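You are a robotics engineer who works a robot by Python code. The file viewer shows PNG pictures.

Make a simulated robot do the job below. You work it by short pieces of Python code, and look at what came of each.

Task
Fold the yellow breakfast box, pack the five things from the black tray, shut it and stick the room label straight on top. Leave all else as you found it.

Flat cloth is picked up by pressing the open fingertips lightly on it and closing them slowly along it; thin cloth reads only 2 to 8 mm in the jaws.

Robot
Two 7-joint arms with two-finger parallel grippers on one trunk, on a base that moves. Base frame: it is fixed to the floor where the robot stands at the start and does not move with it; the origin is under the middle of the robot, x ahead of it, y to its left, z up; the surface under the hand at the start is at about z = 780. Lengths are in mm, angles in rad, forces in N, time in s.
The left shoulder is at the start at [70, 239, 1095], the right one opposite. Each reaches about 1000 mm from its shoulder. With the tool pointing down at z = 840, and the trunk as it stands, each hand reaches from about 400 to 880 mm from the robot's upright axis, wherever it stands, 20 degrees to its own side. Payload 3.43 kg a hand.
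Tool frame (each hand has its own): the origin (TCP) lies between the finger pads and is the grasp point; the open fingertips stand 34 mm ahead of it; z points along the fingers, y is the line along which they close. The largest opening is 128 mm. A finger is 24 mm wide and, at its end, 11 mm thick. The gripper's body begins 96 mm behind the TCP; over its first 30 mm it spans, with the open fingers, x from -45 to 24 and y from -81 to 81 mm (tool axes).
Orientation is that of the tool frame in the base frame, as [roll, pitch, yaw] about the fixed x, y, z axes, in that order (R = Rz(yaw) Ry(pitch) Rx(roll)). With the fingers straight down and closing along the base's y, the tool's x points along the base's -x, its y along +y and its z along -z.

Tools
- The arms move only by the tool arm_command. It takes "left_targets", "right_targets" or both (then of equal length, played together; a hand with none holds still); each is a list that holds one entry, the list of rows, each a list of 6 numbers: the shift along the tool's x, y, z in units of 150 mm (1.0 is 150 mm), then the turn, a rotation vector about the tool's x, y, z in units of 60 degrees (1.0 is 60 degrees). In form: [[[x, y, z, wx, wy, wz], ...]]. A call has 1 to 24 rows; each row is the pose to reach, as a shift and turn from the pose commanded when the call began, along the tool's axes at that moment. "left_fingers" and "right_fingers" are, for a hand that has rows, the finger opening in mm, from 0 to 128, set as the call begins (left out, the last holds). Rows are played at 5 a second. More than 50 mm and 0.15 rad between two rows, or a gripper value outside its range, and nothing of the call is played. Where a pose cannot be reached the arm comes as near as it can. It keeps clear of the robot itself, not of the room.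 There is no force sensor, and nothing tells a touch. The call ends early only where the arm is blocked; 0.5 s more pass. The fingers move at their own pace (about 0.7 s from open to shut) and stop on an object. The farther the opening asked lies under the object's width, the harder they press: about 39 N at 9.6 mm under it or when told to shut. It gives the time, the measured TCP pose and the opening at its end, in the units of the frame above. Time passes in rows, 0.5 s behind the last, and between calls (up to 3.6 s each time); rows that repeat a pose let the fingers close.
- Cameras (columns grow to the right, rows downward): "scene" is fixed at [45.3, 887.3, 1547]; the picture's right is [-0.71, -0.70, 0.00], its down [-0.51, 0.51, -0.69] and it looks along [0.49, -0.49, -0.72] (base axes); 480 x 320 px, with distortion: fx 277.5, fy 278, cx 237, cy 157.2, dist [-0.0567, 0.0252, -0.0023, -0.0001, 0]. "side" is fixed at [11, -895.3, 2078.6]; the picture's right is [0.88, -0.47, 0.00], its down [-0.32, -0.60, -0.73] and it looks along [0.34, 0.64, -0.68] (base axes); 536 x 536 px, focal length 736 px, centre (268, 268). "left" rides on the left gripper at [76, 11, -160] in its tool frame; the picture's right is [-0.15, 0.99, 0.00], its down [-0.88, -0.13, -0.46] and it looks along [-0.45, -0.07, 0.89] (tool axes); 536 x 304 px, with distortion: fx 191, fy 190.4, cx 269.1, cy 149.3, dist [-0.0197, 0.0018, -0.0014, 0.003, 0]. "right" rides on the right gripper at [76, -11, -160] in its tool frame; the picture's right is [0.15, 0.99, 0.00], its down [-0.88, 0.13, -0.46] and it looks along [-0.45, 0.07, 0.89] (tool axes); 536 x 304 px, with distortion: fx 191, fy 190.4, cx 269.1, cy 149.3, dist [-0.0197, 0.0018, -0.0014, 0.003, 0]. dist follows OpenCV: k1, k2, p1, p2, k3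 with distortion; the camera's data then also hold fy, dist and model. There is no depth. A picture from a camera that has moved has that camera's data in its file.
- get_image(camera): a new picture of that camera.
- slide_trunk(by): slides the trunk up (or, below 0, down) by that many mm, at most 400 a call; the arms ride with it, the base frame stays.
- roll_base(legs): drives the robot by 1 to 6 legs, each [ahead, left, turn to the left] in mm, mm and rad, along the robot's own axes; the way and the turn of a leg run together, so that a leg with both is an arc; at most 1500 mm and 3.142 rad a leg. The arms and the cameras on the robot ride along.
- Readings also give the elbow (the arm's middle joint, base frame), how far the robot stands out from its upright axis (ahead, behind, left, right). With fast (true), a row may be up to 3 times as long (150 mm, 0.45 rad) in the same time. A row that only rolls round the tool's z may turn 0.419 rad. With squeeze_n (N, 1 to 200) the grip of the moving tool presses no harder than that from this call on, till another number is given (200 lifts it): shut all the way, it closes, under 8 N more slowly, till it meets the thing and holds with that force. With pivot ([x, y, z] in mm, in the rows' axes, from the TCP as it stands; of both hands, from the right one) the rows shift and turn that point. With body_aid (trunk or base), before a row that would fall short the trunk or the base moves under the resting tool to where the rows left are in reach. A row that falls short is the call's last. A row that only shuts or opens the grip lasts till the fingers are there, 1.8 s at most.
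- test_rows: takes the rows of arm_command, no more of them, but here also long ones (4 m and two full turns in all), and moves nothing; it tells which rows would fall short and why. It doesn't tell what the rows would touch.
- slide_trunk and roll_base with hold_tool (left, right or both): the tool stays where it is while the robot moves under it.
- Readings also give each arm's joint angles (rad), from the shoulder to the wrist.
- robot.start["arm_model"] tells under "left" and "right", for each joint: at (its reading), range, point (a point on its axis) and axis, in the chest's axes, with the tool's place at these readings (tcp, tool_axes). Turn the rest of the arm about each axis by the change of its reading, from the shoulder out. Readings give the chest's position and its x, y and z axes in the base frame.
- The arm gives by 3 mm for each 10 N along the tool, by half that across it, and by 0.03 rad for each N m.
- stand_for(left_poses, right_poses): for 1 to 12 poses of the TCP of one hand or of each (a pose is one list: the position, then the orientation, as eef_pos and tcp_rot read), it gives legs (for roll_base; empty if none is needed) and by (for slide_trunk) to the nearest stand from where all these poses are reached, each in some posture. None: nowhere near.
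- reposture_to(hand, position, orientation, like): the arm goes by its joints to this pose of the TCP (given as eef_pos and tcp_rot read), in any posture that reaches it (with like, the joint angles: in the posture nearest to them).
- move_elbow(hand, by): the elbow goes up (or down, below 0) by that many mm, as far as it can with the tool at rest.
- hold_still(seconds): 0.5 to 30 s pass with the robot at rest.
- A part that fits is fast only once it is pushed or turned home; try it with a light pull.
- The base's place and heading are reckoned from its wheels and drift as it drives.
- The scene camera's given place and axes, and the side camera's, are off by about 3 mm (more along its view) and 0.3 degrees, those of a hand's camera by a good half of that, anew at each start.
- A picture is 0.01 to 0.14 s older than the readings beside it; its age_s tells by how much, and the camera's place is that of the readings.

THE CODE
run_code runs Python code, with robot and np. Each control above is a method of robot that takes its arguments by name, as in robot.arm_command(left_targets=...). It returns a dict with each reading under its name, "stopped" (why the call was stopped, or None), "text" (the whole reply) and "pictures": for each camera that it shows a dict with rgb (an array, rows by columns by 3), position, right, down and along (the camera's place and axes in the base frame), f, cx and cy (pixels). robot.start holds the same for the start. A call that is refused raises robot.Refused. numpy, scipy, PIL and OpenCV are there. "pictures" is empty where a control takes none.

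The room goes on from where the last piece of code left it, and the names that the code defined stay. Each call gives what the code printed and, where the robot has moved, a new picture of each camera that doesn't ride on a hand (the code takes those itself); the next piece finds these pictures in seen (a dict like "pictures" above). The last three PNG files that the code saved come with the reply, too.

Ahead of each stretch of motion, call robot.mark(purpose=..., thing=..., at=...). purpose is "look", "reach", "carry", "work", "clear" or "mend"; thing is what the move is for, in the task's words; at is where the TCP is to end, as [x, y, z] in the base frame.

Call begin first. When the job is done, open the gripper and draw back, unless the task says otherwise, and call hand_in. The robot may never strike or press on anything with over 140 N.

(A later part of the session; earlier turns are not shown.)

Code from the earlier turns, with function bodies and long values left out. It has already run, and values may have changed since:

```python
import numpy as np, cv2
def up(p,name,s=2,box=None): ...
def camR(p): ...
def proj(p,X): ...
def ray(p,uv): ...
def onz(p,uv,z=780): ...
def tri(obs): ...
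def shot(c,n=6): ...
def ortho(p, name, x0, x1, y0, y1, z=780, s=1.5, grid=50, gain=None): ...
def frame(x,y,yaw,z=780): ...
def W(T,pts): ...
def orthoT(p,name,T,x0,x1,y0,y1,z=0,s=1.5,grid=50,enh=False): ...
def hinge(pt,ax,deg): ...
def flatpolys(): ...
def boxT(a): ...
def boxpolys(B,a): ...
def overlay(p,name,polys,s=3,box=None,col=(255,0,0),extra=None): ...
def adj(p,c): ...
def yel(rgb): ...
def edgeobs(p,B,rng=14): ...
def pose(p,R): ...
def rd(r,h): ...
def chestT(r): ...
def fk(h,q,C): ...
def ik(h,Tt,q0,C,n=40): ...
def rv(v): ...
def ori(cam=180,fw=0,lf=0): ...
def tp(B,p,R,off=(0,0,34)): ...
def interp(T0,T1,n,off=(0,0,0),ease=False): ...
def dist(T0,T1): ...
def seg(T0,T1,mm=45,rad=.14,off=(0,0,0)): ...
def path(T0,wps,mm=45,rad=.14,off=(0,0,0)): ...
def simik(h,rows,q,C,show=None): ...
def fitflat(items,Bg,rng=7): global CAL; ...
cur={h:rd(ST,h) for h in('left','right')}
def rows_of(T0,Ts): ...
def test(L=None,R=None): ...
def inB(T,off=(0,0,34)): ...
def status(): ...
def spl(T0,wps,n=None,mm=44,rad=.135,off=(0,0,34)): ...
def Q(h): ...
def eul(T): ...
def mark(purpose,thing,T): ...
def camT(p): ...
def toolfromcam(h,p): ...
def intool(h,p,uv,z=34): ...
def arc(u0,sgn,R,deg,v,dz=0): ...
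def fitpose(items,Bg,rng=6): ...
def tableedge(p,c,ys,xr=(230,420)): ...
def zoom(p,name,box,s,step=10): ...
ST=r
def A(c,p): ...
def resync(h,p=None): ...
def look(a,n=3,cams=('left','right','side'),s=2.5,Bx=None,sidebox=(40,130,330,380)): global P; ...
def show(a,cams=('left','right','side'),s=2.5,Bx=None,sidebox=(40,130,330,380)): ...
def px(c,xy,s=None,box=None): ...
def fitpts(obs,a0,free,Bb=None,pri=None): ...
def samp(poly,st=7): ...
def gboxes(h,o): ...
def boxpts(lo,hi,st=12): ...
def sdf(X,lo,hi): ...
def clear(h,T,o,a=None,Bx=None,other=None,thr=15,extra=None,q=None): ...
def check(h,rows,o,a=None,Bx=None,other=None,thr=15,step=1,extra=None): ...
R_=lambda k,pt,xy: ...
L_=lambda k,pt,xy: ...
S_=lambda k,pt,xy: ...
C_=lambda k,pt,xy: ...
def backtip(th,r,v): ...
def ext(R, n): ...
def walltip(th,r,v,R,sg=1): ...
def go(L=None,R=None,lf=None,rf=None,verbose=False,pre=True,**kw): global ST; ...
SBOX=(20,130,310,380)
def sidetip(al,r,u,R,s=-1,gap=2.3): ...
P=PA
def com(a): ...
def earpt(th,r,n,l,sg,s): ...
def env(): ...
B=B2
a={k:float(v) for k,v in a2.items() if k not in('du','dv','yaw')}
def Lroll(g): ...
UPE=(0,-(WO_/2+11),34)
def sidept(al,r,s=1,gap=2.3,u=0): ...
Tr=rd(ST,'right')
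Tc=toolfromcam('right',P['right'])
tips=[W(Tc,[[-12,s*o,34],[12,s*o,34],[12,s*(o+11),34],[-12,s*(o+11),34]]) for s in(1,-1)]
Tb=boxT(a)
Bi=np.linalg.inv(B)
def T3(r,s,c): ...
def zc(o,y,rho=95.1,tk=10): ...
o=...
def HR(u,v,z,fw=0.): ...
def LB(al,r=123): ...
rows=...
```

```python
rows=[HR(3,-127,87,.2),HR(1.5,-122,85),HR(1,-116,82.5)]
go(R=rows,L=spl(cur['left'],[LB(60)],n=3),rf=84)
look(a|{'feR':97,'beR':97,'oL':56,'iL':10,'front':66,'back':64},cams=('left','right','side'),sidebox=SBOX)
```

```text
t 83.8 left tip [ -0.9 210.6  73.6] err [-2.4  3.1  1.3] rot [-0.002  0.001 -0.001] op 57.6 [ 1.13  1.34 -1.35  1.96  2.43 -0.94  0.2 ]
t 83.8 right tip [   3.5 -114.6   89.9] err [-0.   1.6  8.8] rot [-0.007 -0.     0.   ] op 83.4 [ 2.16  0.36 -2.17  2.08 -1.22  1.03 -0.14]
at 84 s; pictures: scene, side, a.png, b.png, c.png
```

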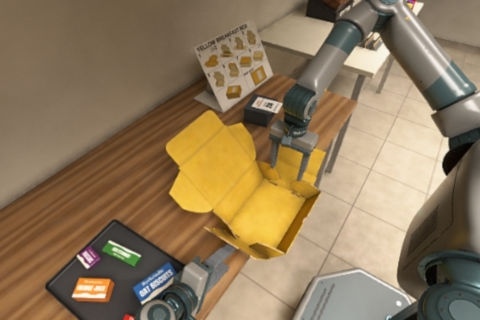

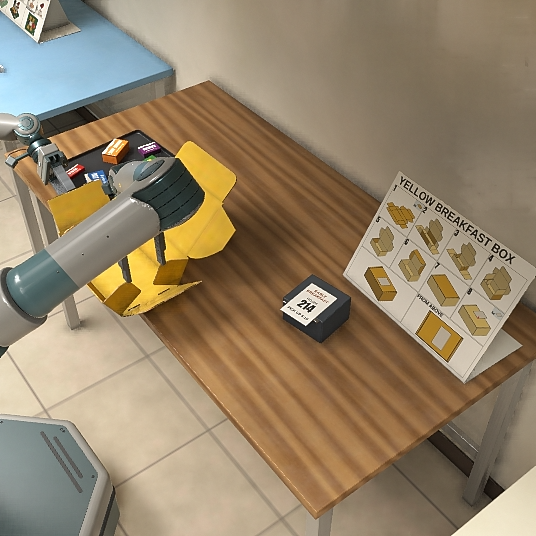

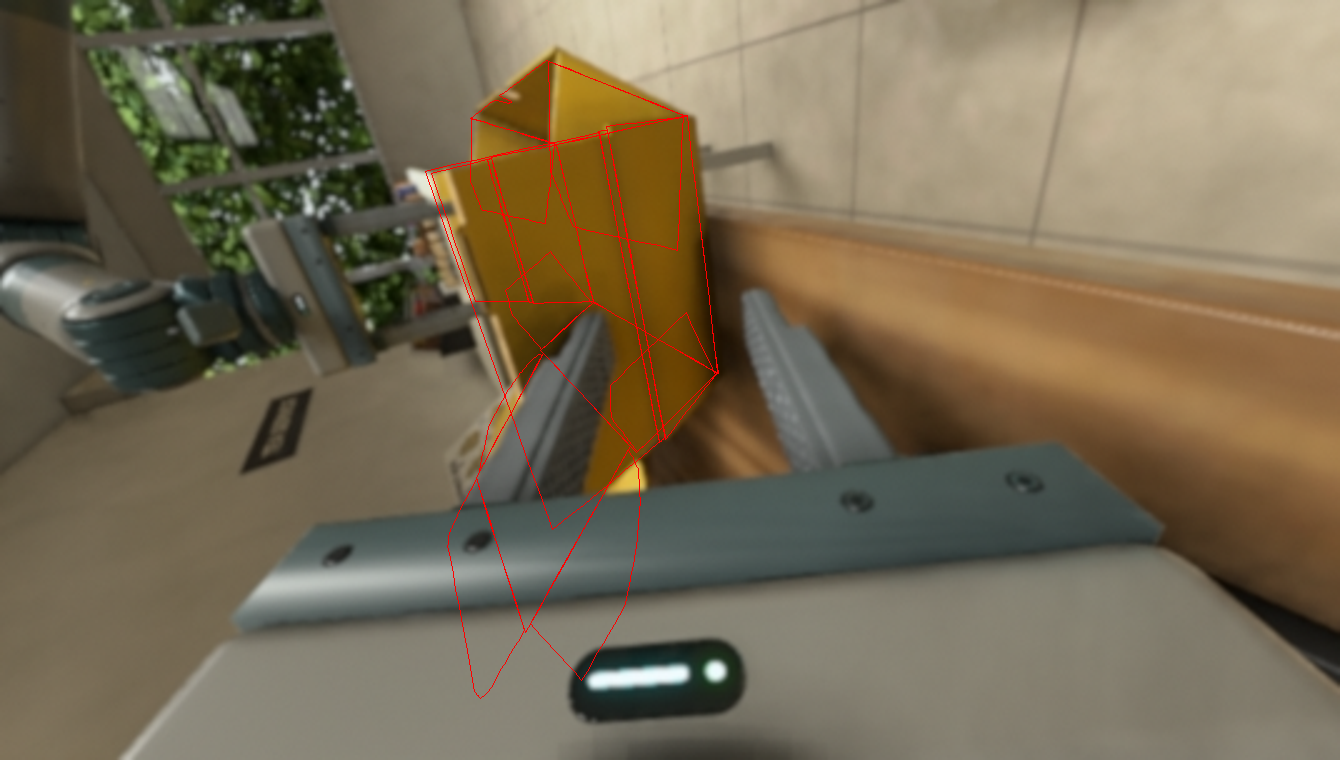

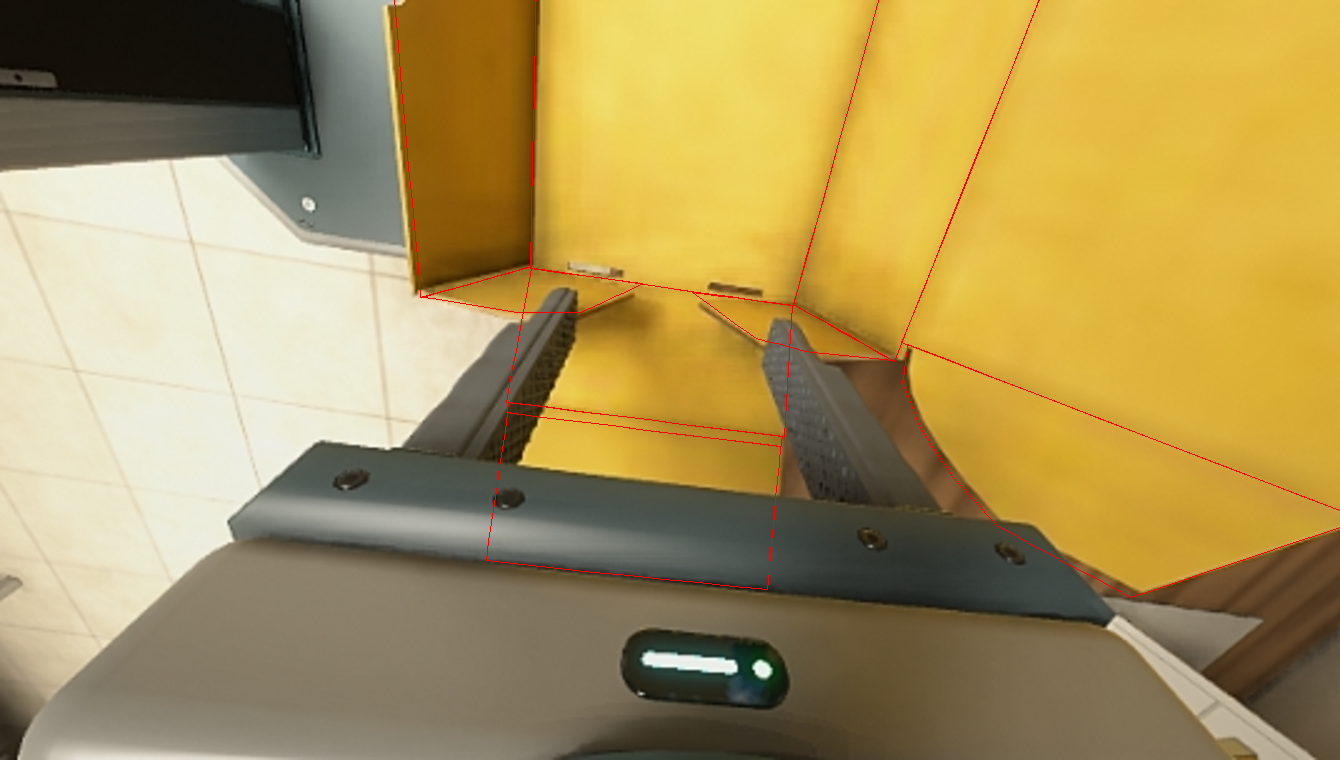

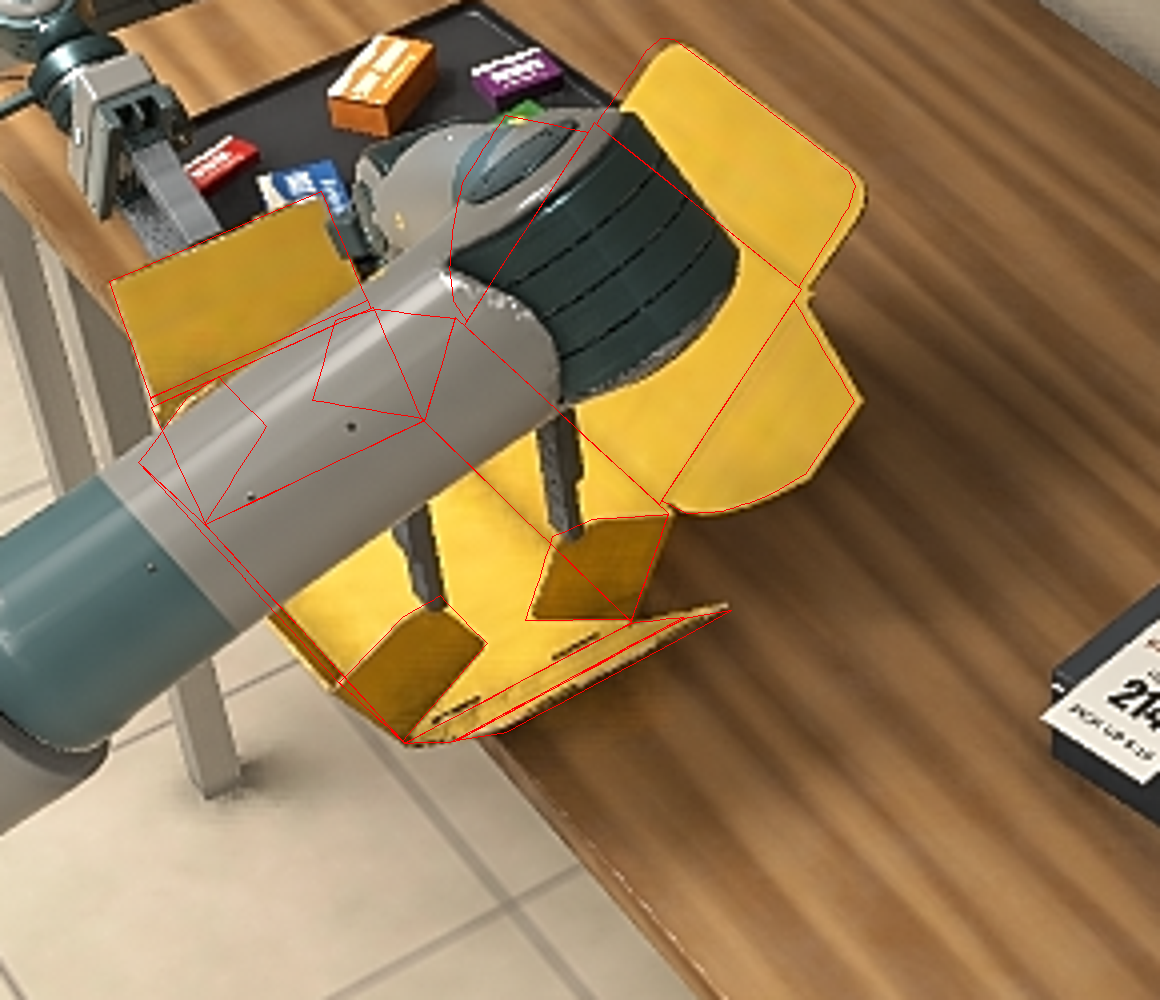

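```python
obs=[R_('front',(-162,-124),(416,293)),R_('feR',(-84.5,-201),(634,294)),R_('beR',(84.5,-201),(700,304)),R_('back',(162,-124),(900,360)),
 R_('base',(-60,-119),(568,266)),R_('base',(-27,-119),(624,274)),R_('base',(27,-119),(708,286)),R_('base',(60,-119),(762,293)),
 S_('front',(-162,-124),(333,691)),S_('feR',(-84.5,-201),(486,644)),S_('beR',(84.5,-201),(533,617)),S_('back',(162,-124),(675,514)),S_('dR',(288,-188),(864,403)),L_('front',(-162,124),(557,48)),
 L_('oL',(-81.5,125),(690,117)),L_('oL',(-81.5,208),(608,127)),L_('iL',(-76,293.5),(436,172)),S_('iL',(-76,293.5),(110,284))]
a2,B2=fitpts(obs,a|{'feR':97,'beR':97,'oL':56,'iL':10,'front':66,'back':64},['du','dv','yaw','front','feR','back','beR','lid','oL','iL'])
Tb=boxT(a2);Tc=toolfromcam('right',P['right'])
for k,sg in(('feR',-1),('beR',1)): print(k,W(np.linalg.inv(Tc)@B2@Tb[k],[[sg*145,-201,-1],[sg*157.5,-177,-1]]).round(1).tolist())
up(P['right'],'a.png',7,(175,95,375,170));up(P['side'],'b.png',10,(90,240,205,320))
```

```text
{'du': np.float64(0.5), 'dv': np.float64(-0.6), 'yaw': np.float64(-0.1), 'front': np.float64(61.4), 'feR': np.float64(94.2), 'back': np.float64(59.9), 'beR': np.float64(94.2), 'lid': np.float64(-16.8), 'oL': np.float64(55.4), 'iL': np.float64(7.4)} res [-1.5  0.8  1.2  0.1 -1.3 -0.1  0.6  0.7  0.1 -0.5 -0.6 -0.6  0.7 -0.3 -0.1 -0.1 -0.4 -0.2  0.2 -0.3 -0.2 -0.   0.5 -0.1  0.  -0.1 -3.  -0.1 -1.2  0.5  0.1
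  0.3 -0.1 -0.1 -0.5 -0.7]
feR [[-4.6, -46.7, 33.0], [-6.2, -73.7, 33.2]]
beR [[-4.9, 45.0, 32.7], [-6.8, 72.0, 34.1]]
at 84 s; pictures: a.png, b.png
```

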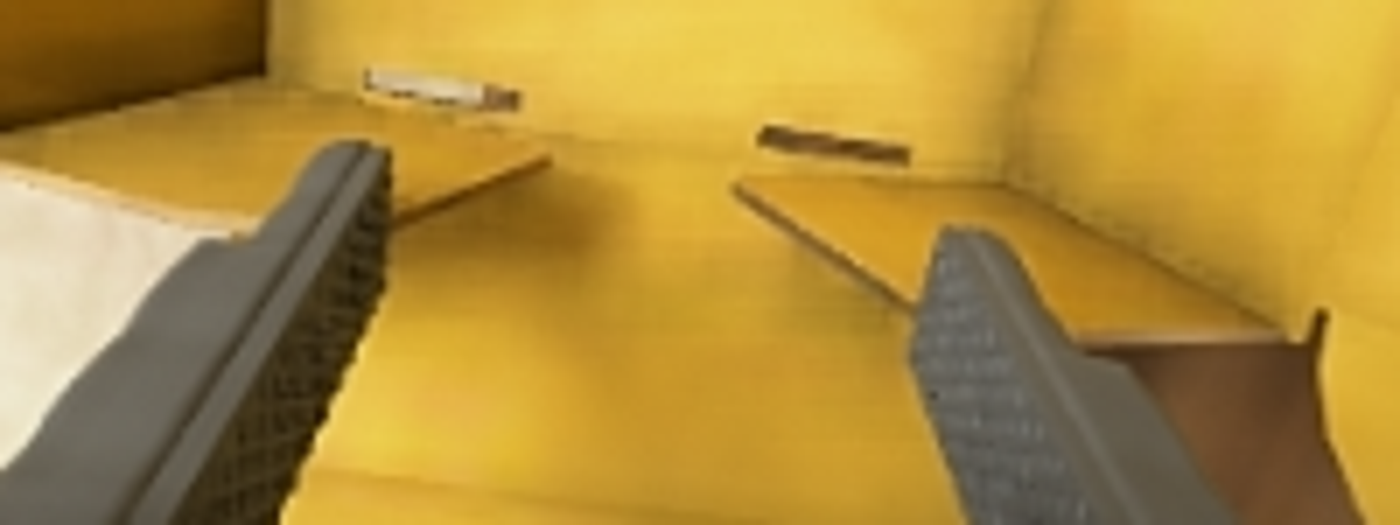

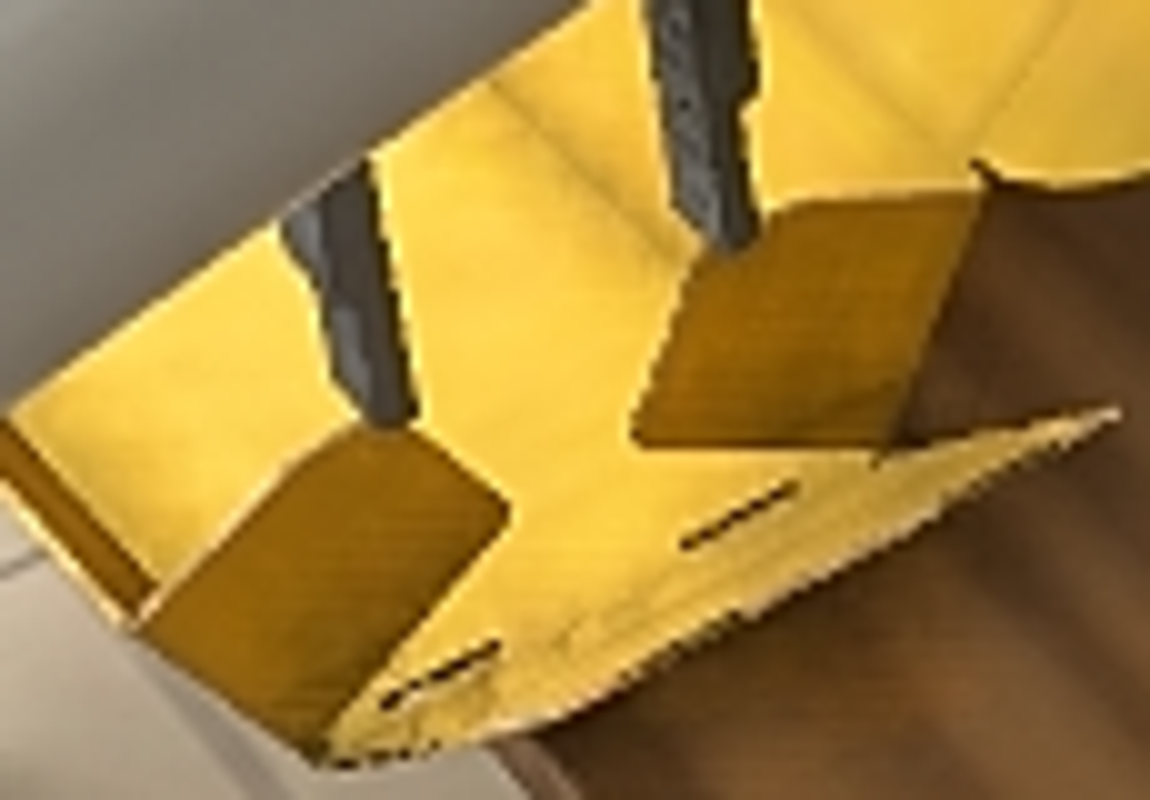

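```python
B=B2; a={k:float(v) for k,v in a2.items() if k not in('du','dv','yaw')}
rows=[HR(0,-114,79.5),HR(-1,-111,77)]
go(R=rows,rf=72,squeeze_n=7)
P={c:shot(c,3) for c in('left','right','side')}
up(P['right'],'a.png',7,(175,95,375,170));up(P['side'],'b.png',10,(90,240,205,320))
```

```text
t 84.7 left tip [  0.2 210.5  72.8] err [-0.6  2.5  0.5] rot [-0.002  0.003 -0.001] op 57.6 [ 1.13  1.33 -1.35  1.96  2.43 -0.94  0.2 ]
t 84.7 right tip [   1.8 -109.7   89.3] err [ 0.3  1.5 13.7] rot [-0.008 -0.002  0.003] op 70.2 [ 2.15  0.35 -2.17  2.07 -1.22  1.02 -0.13]
at 85 s; pictures: scene, side, a.png, b.png
```

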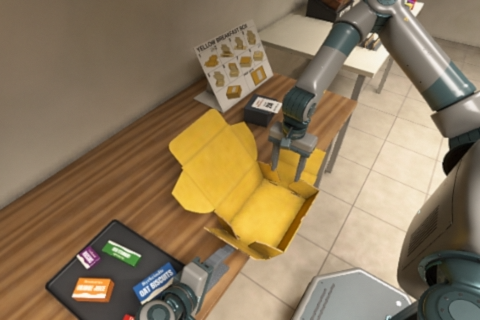

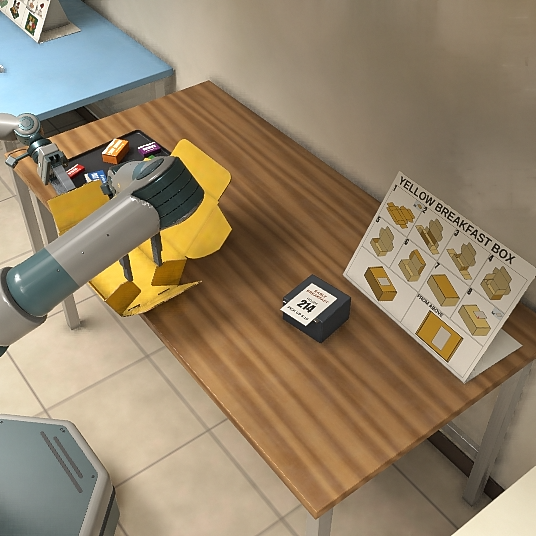

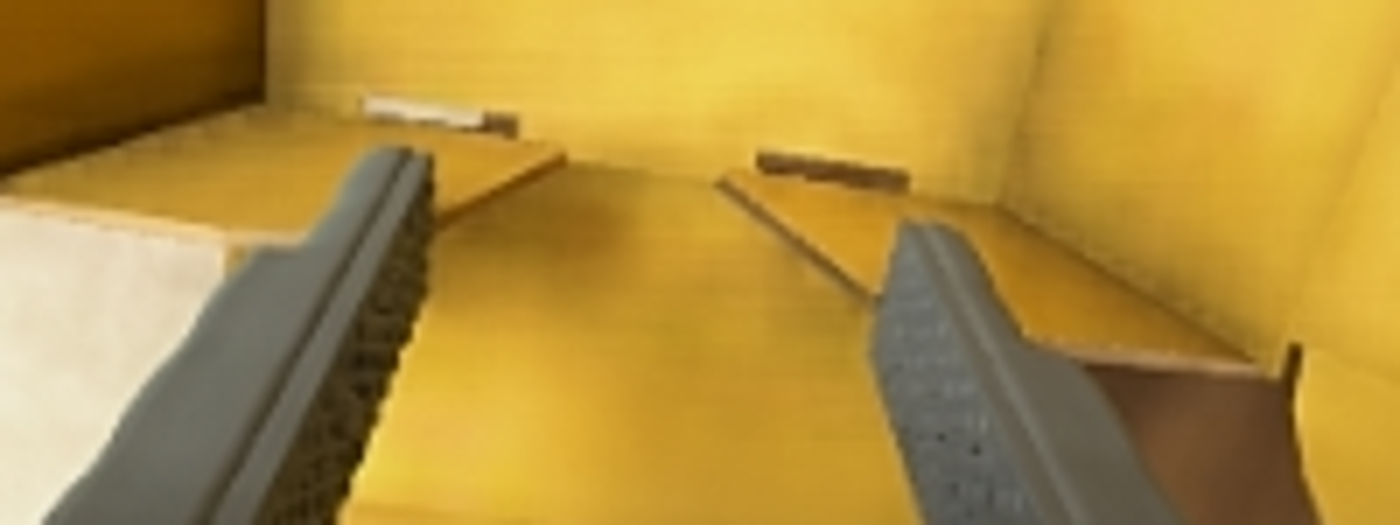

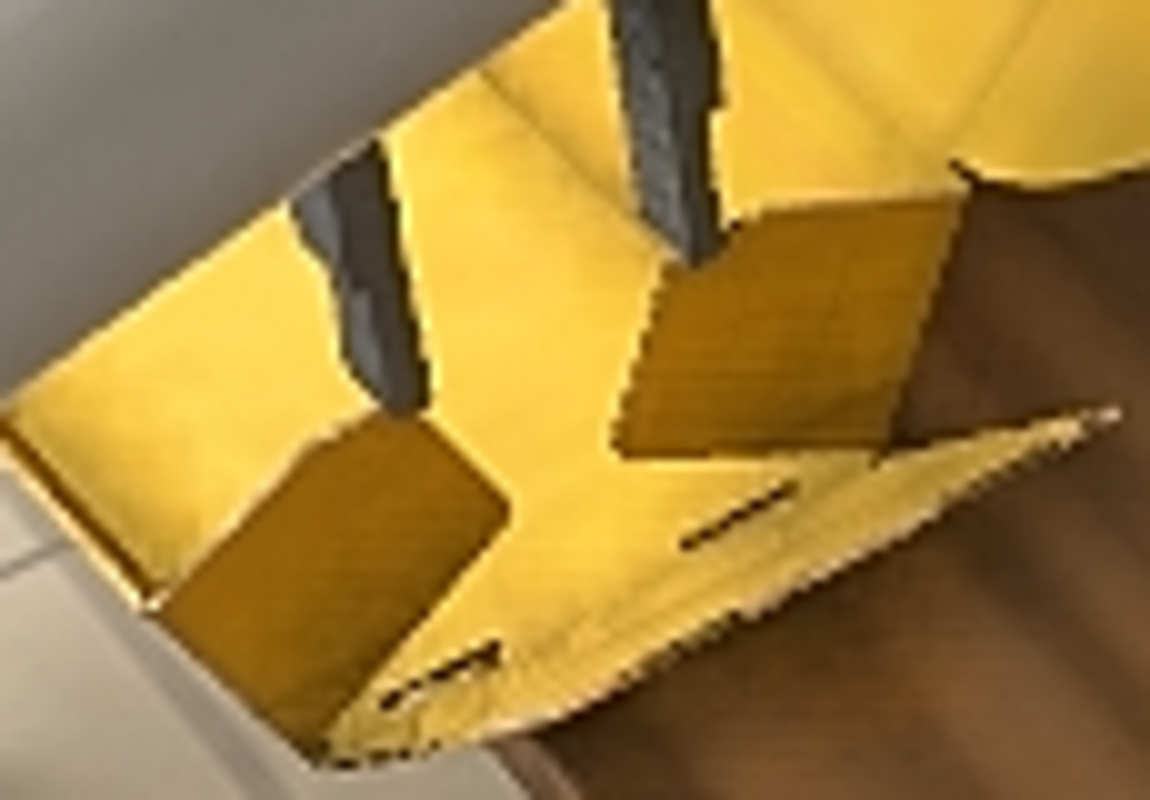

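```python
go(R=[HR(-1,-110,76),HR(-1.5,-108,73.5),HR(-1.5,-106,71.5)],L=spl(cur['left'],[LB(68)],n=3),rf=48)
P1_={c:shot(c,2) for c in('right','side')}
up(P1_['right'],'a.png',7,(175,95,375,170));up(P1_['side'],'b.png',10,(90,240,205,320))
P['left']=shot('left',2);up(P['left'],'c.png',2.5)
```

```text
t 85.8 left tip [  0.6 194.9  80.6] err [-0.9  2.7  0.5] rot [-0.002  0.003 -0.   ] op 57.5 [ 1.15  1.32 -1.35  1.99  2.4  -0.92  0.26]
t 85.8 right tip [   0.9 -104.    81.7] err [-0.1  2.2 11.6] rot [-0.006 -0.004  0.001] op 48.4 [ 2.14  0.33 -2.17  2.07 -1.24  1.01 -0.11]
at 86 s; pictures: scene, side, a.png, b.png, c.png
```

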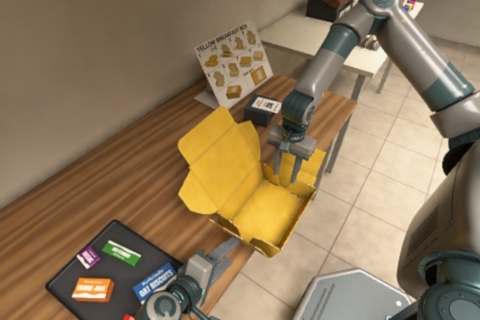

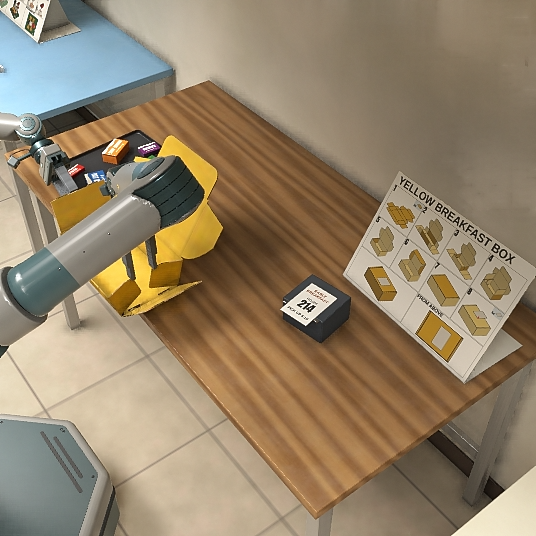

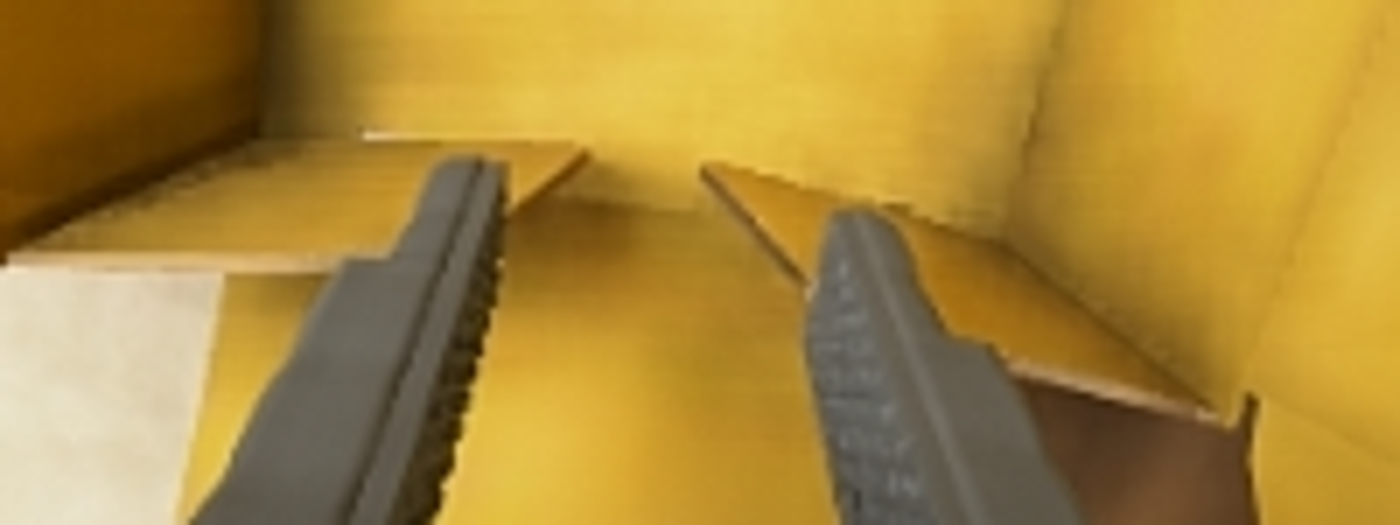

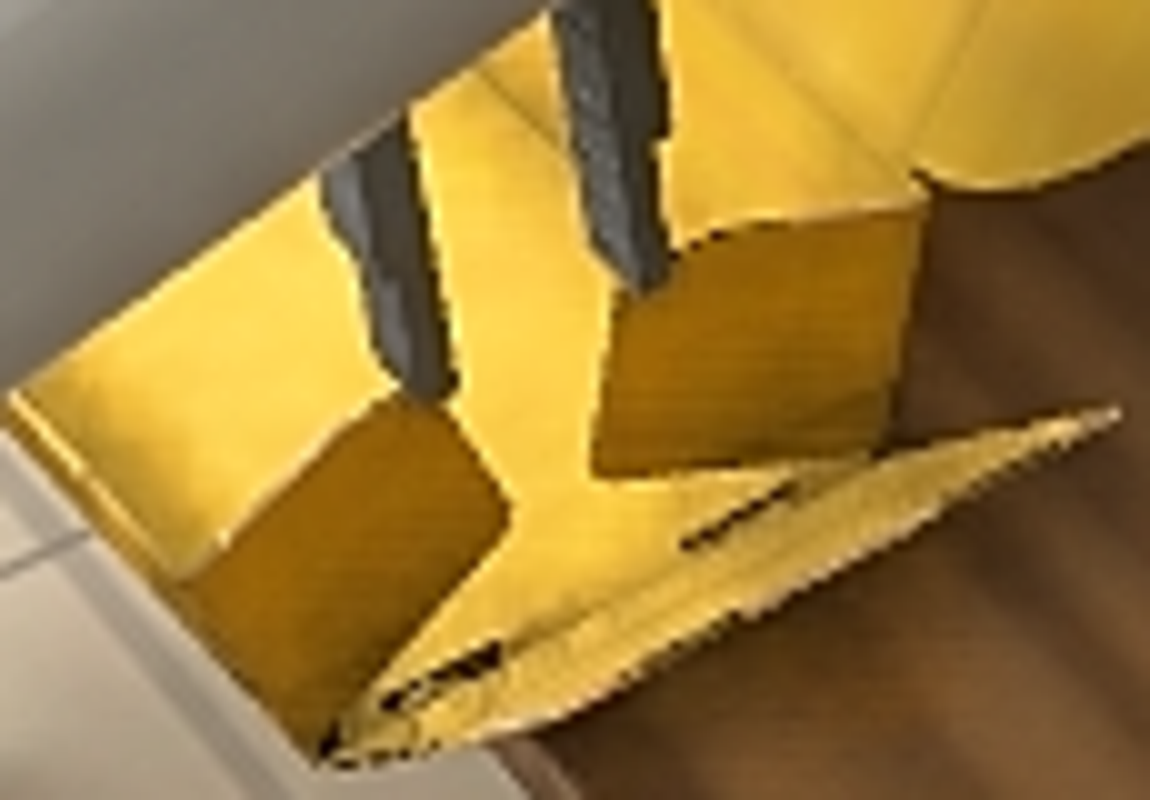

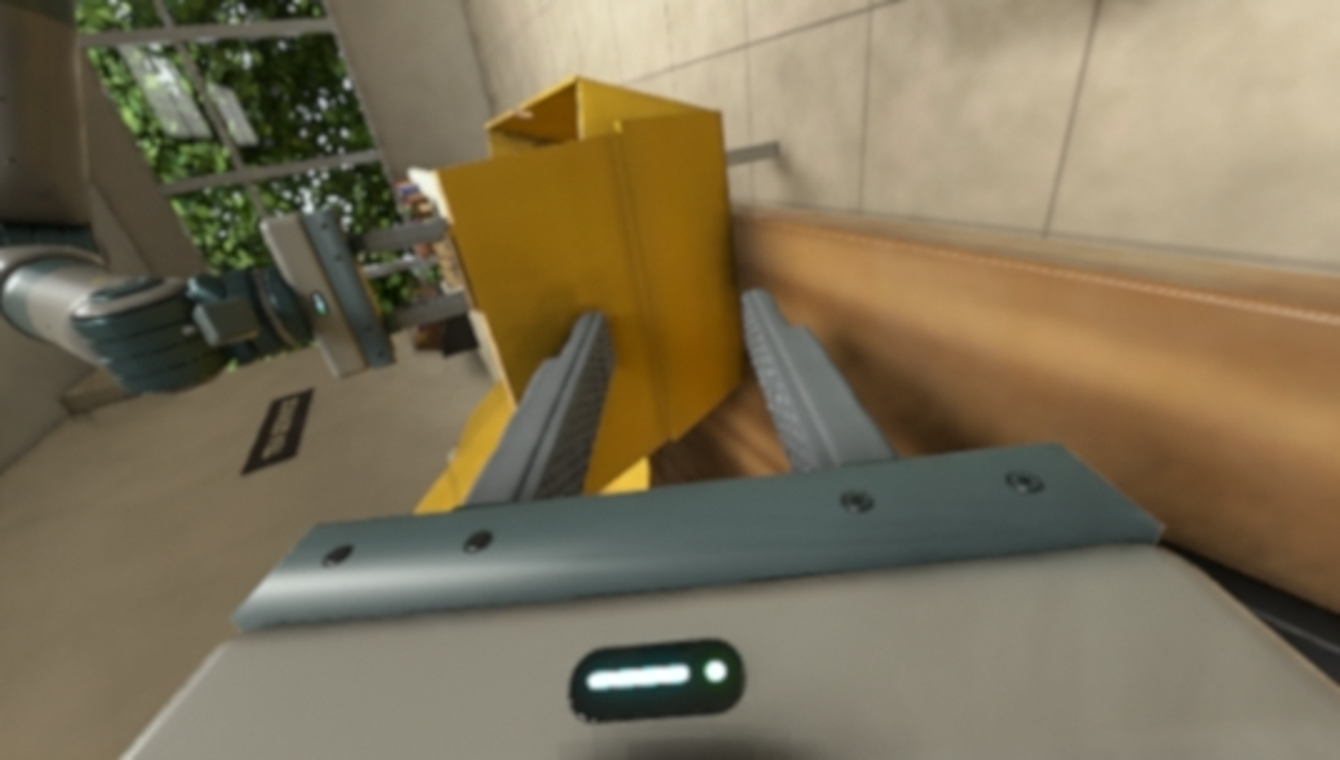

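```python
go(R=[HR(-1.5,-105,68.5),HR(-1.5,-104,66),HR(-1.5,-103,64.5)],L=spl(cur['left'],[LB(75)],n=3),rf=33)
P1_={c:shot(c,2) for c in('right','side')}
up(P1_['right'],'a.png',7,(175,95,375,170));up(P1_['side'],'b.png',10,(90,240,205,320))
P['left']=shot('left',2);up(P['left'],'c.png',2.5)
```

```text
t 87.5 left tip [ -0.9 179.3  85.3] err [-2.4  1.2  0.2] rot [-0.002  0.003 -0.   ] op 57.7 [ 1.16  1.3  -1.34  2.02  2.38 -0.89  0.31]
t 87.5 right tip [  0.1 -99.4  74.5] err [-0.9  3.8 11.4] rot [ 0.001 -0.001  0.002] op 30.5 [ 2.13  0.32 -2.17  2.07 -1.25  1.   -0.1 ]
at 88 s; pictures: scene, side, a.png, b.png, c.png
```

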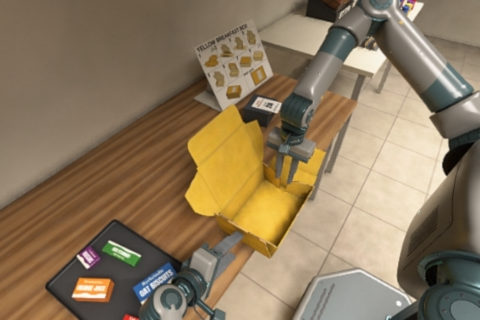

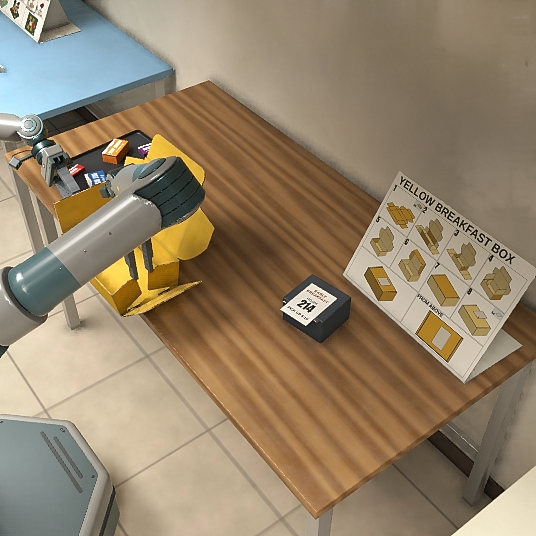

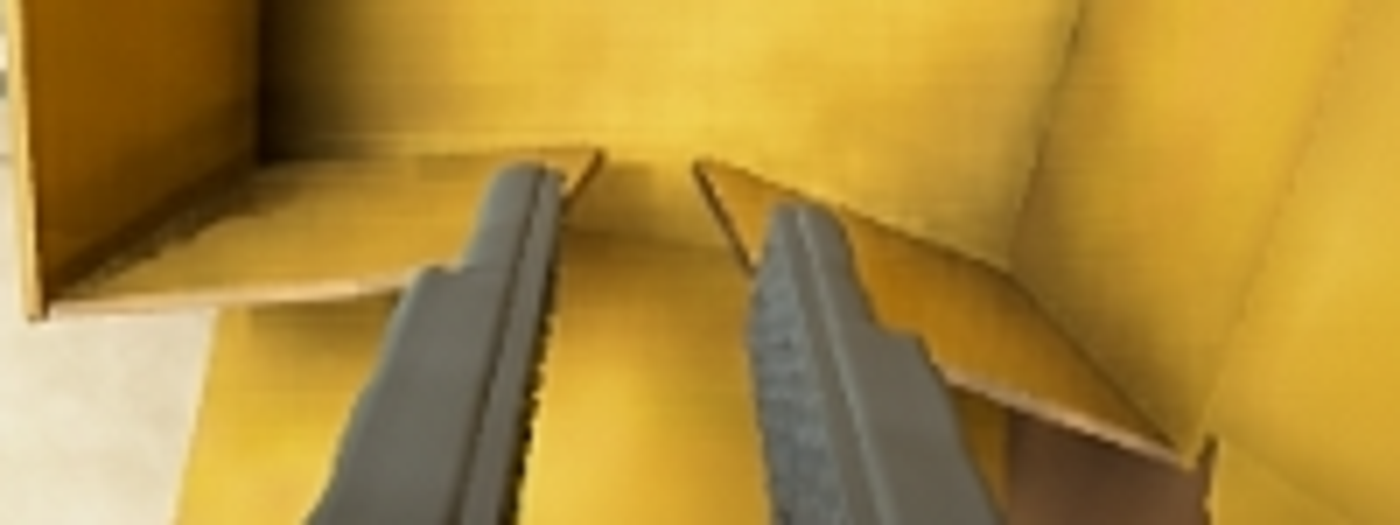

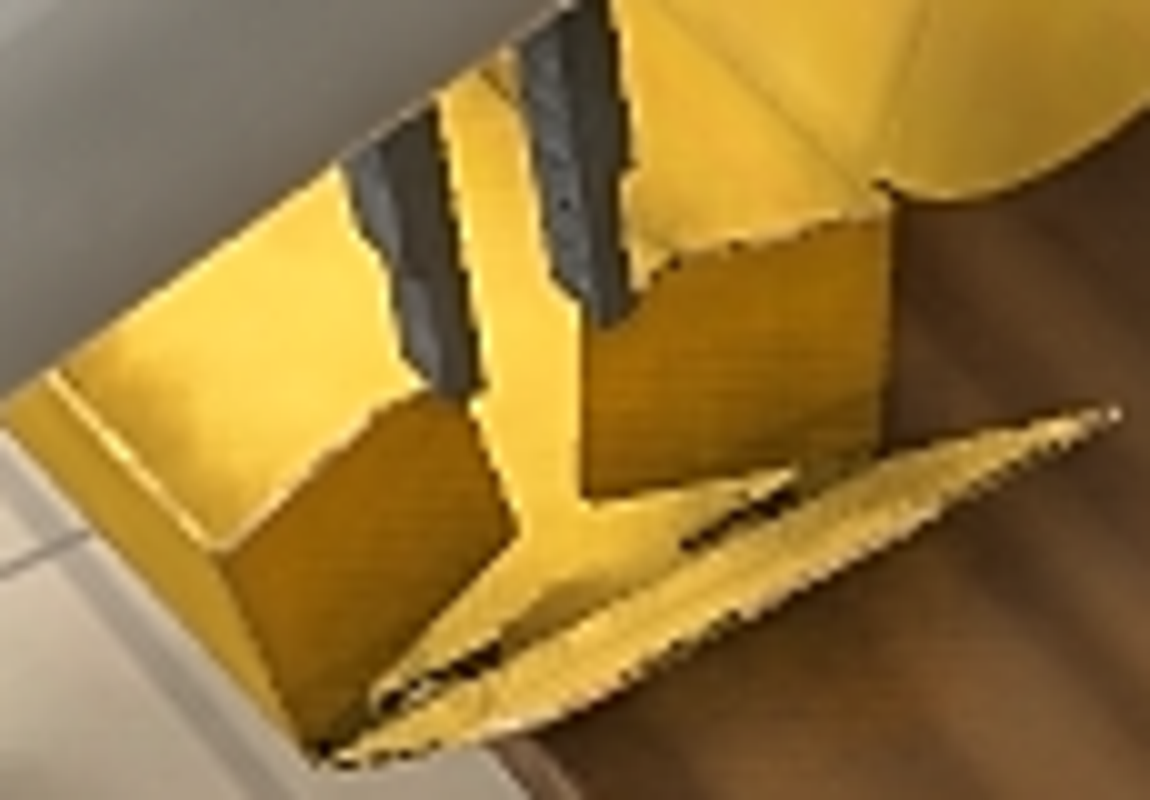

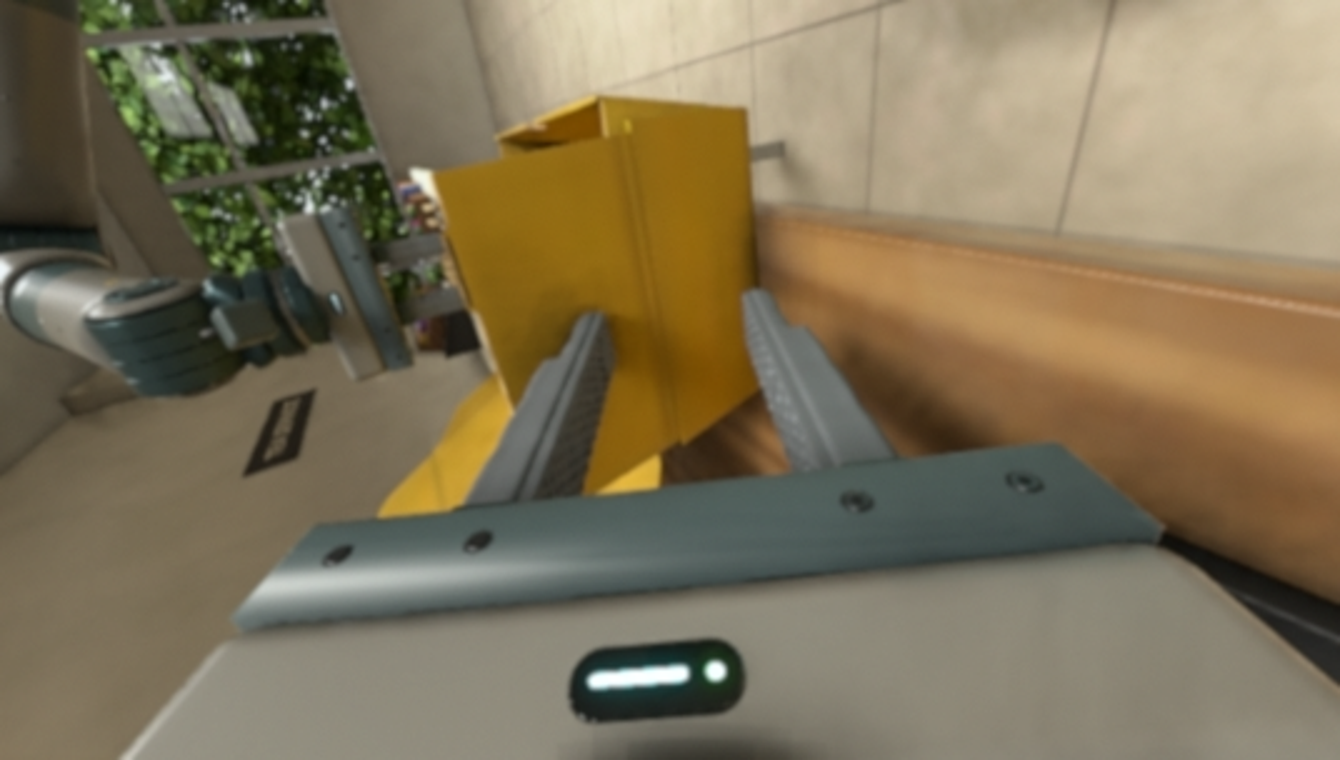

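```python
go(R=[HR(-1.5,-102.5,61.5),HR(-1.5,-102,59),HR(-1.5,-102,58.5)],L=spl(cur['left'],[LB(83)],n=3),rf=16)
a.update(front=90,back=90,lid=-13,feR=106,beR=106,feL=90,beL=90,oL=76,iL=22)
look(a,cams=('left','right','side'),sidebox=SBOX);P['scene']=shot('scene',3)
```

```text
t 88.6 left tip [  0.1 163.7  88.4] err [-1.4  2.4 -0.3] rot [-0.002  0.003 -0.   ] op 57.6 [ 1.17  1.28 -1.34  2.04  2.35 -0.87  0.36]
t 88.6 right tip [  0.9 -98.8  67.6] err [-0.1  3.4 10.5] rot [-0.001 -0.004  0.002] op 15.7 [ 2.12  0.32 -2.18  2.07 -1.27  0.99 -0.08]
at 89 s; pictures: scene, side, a.png, b.png, c.png
```

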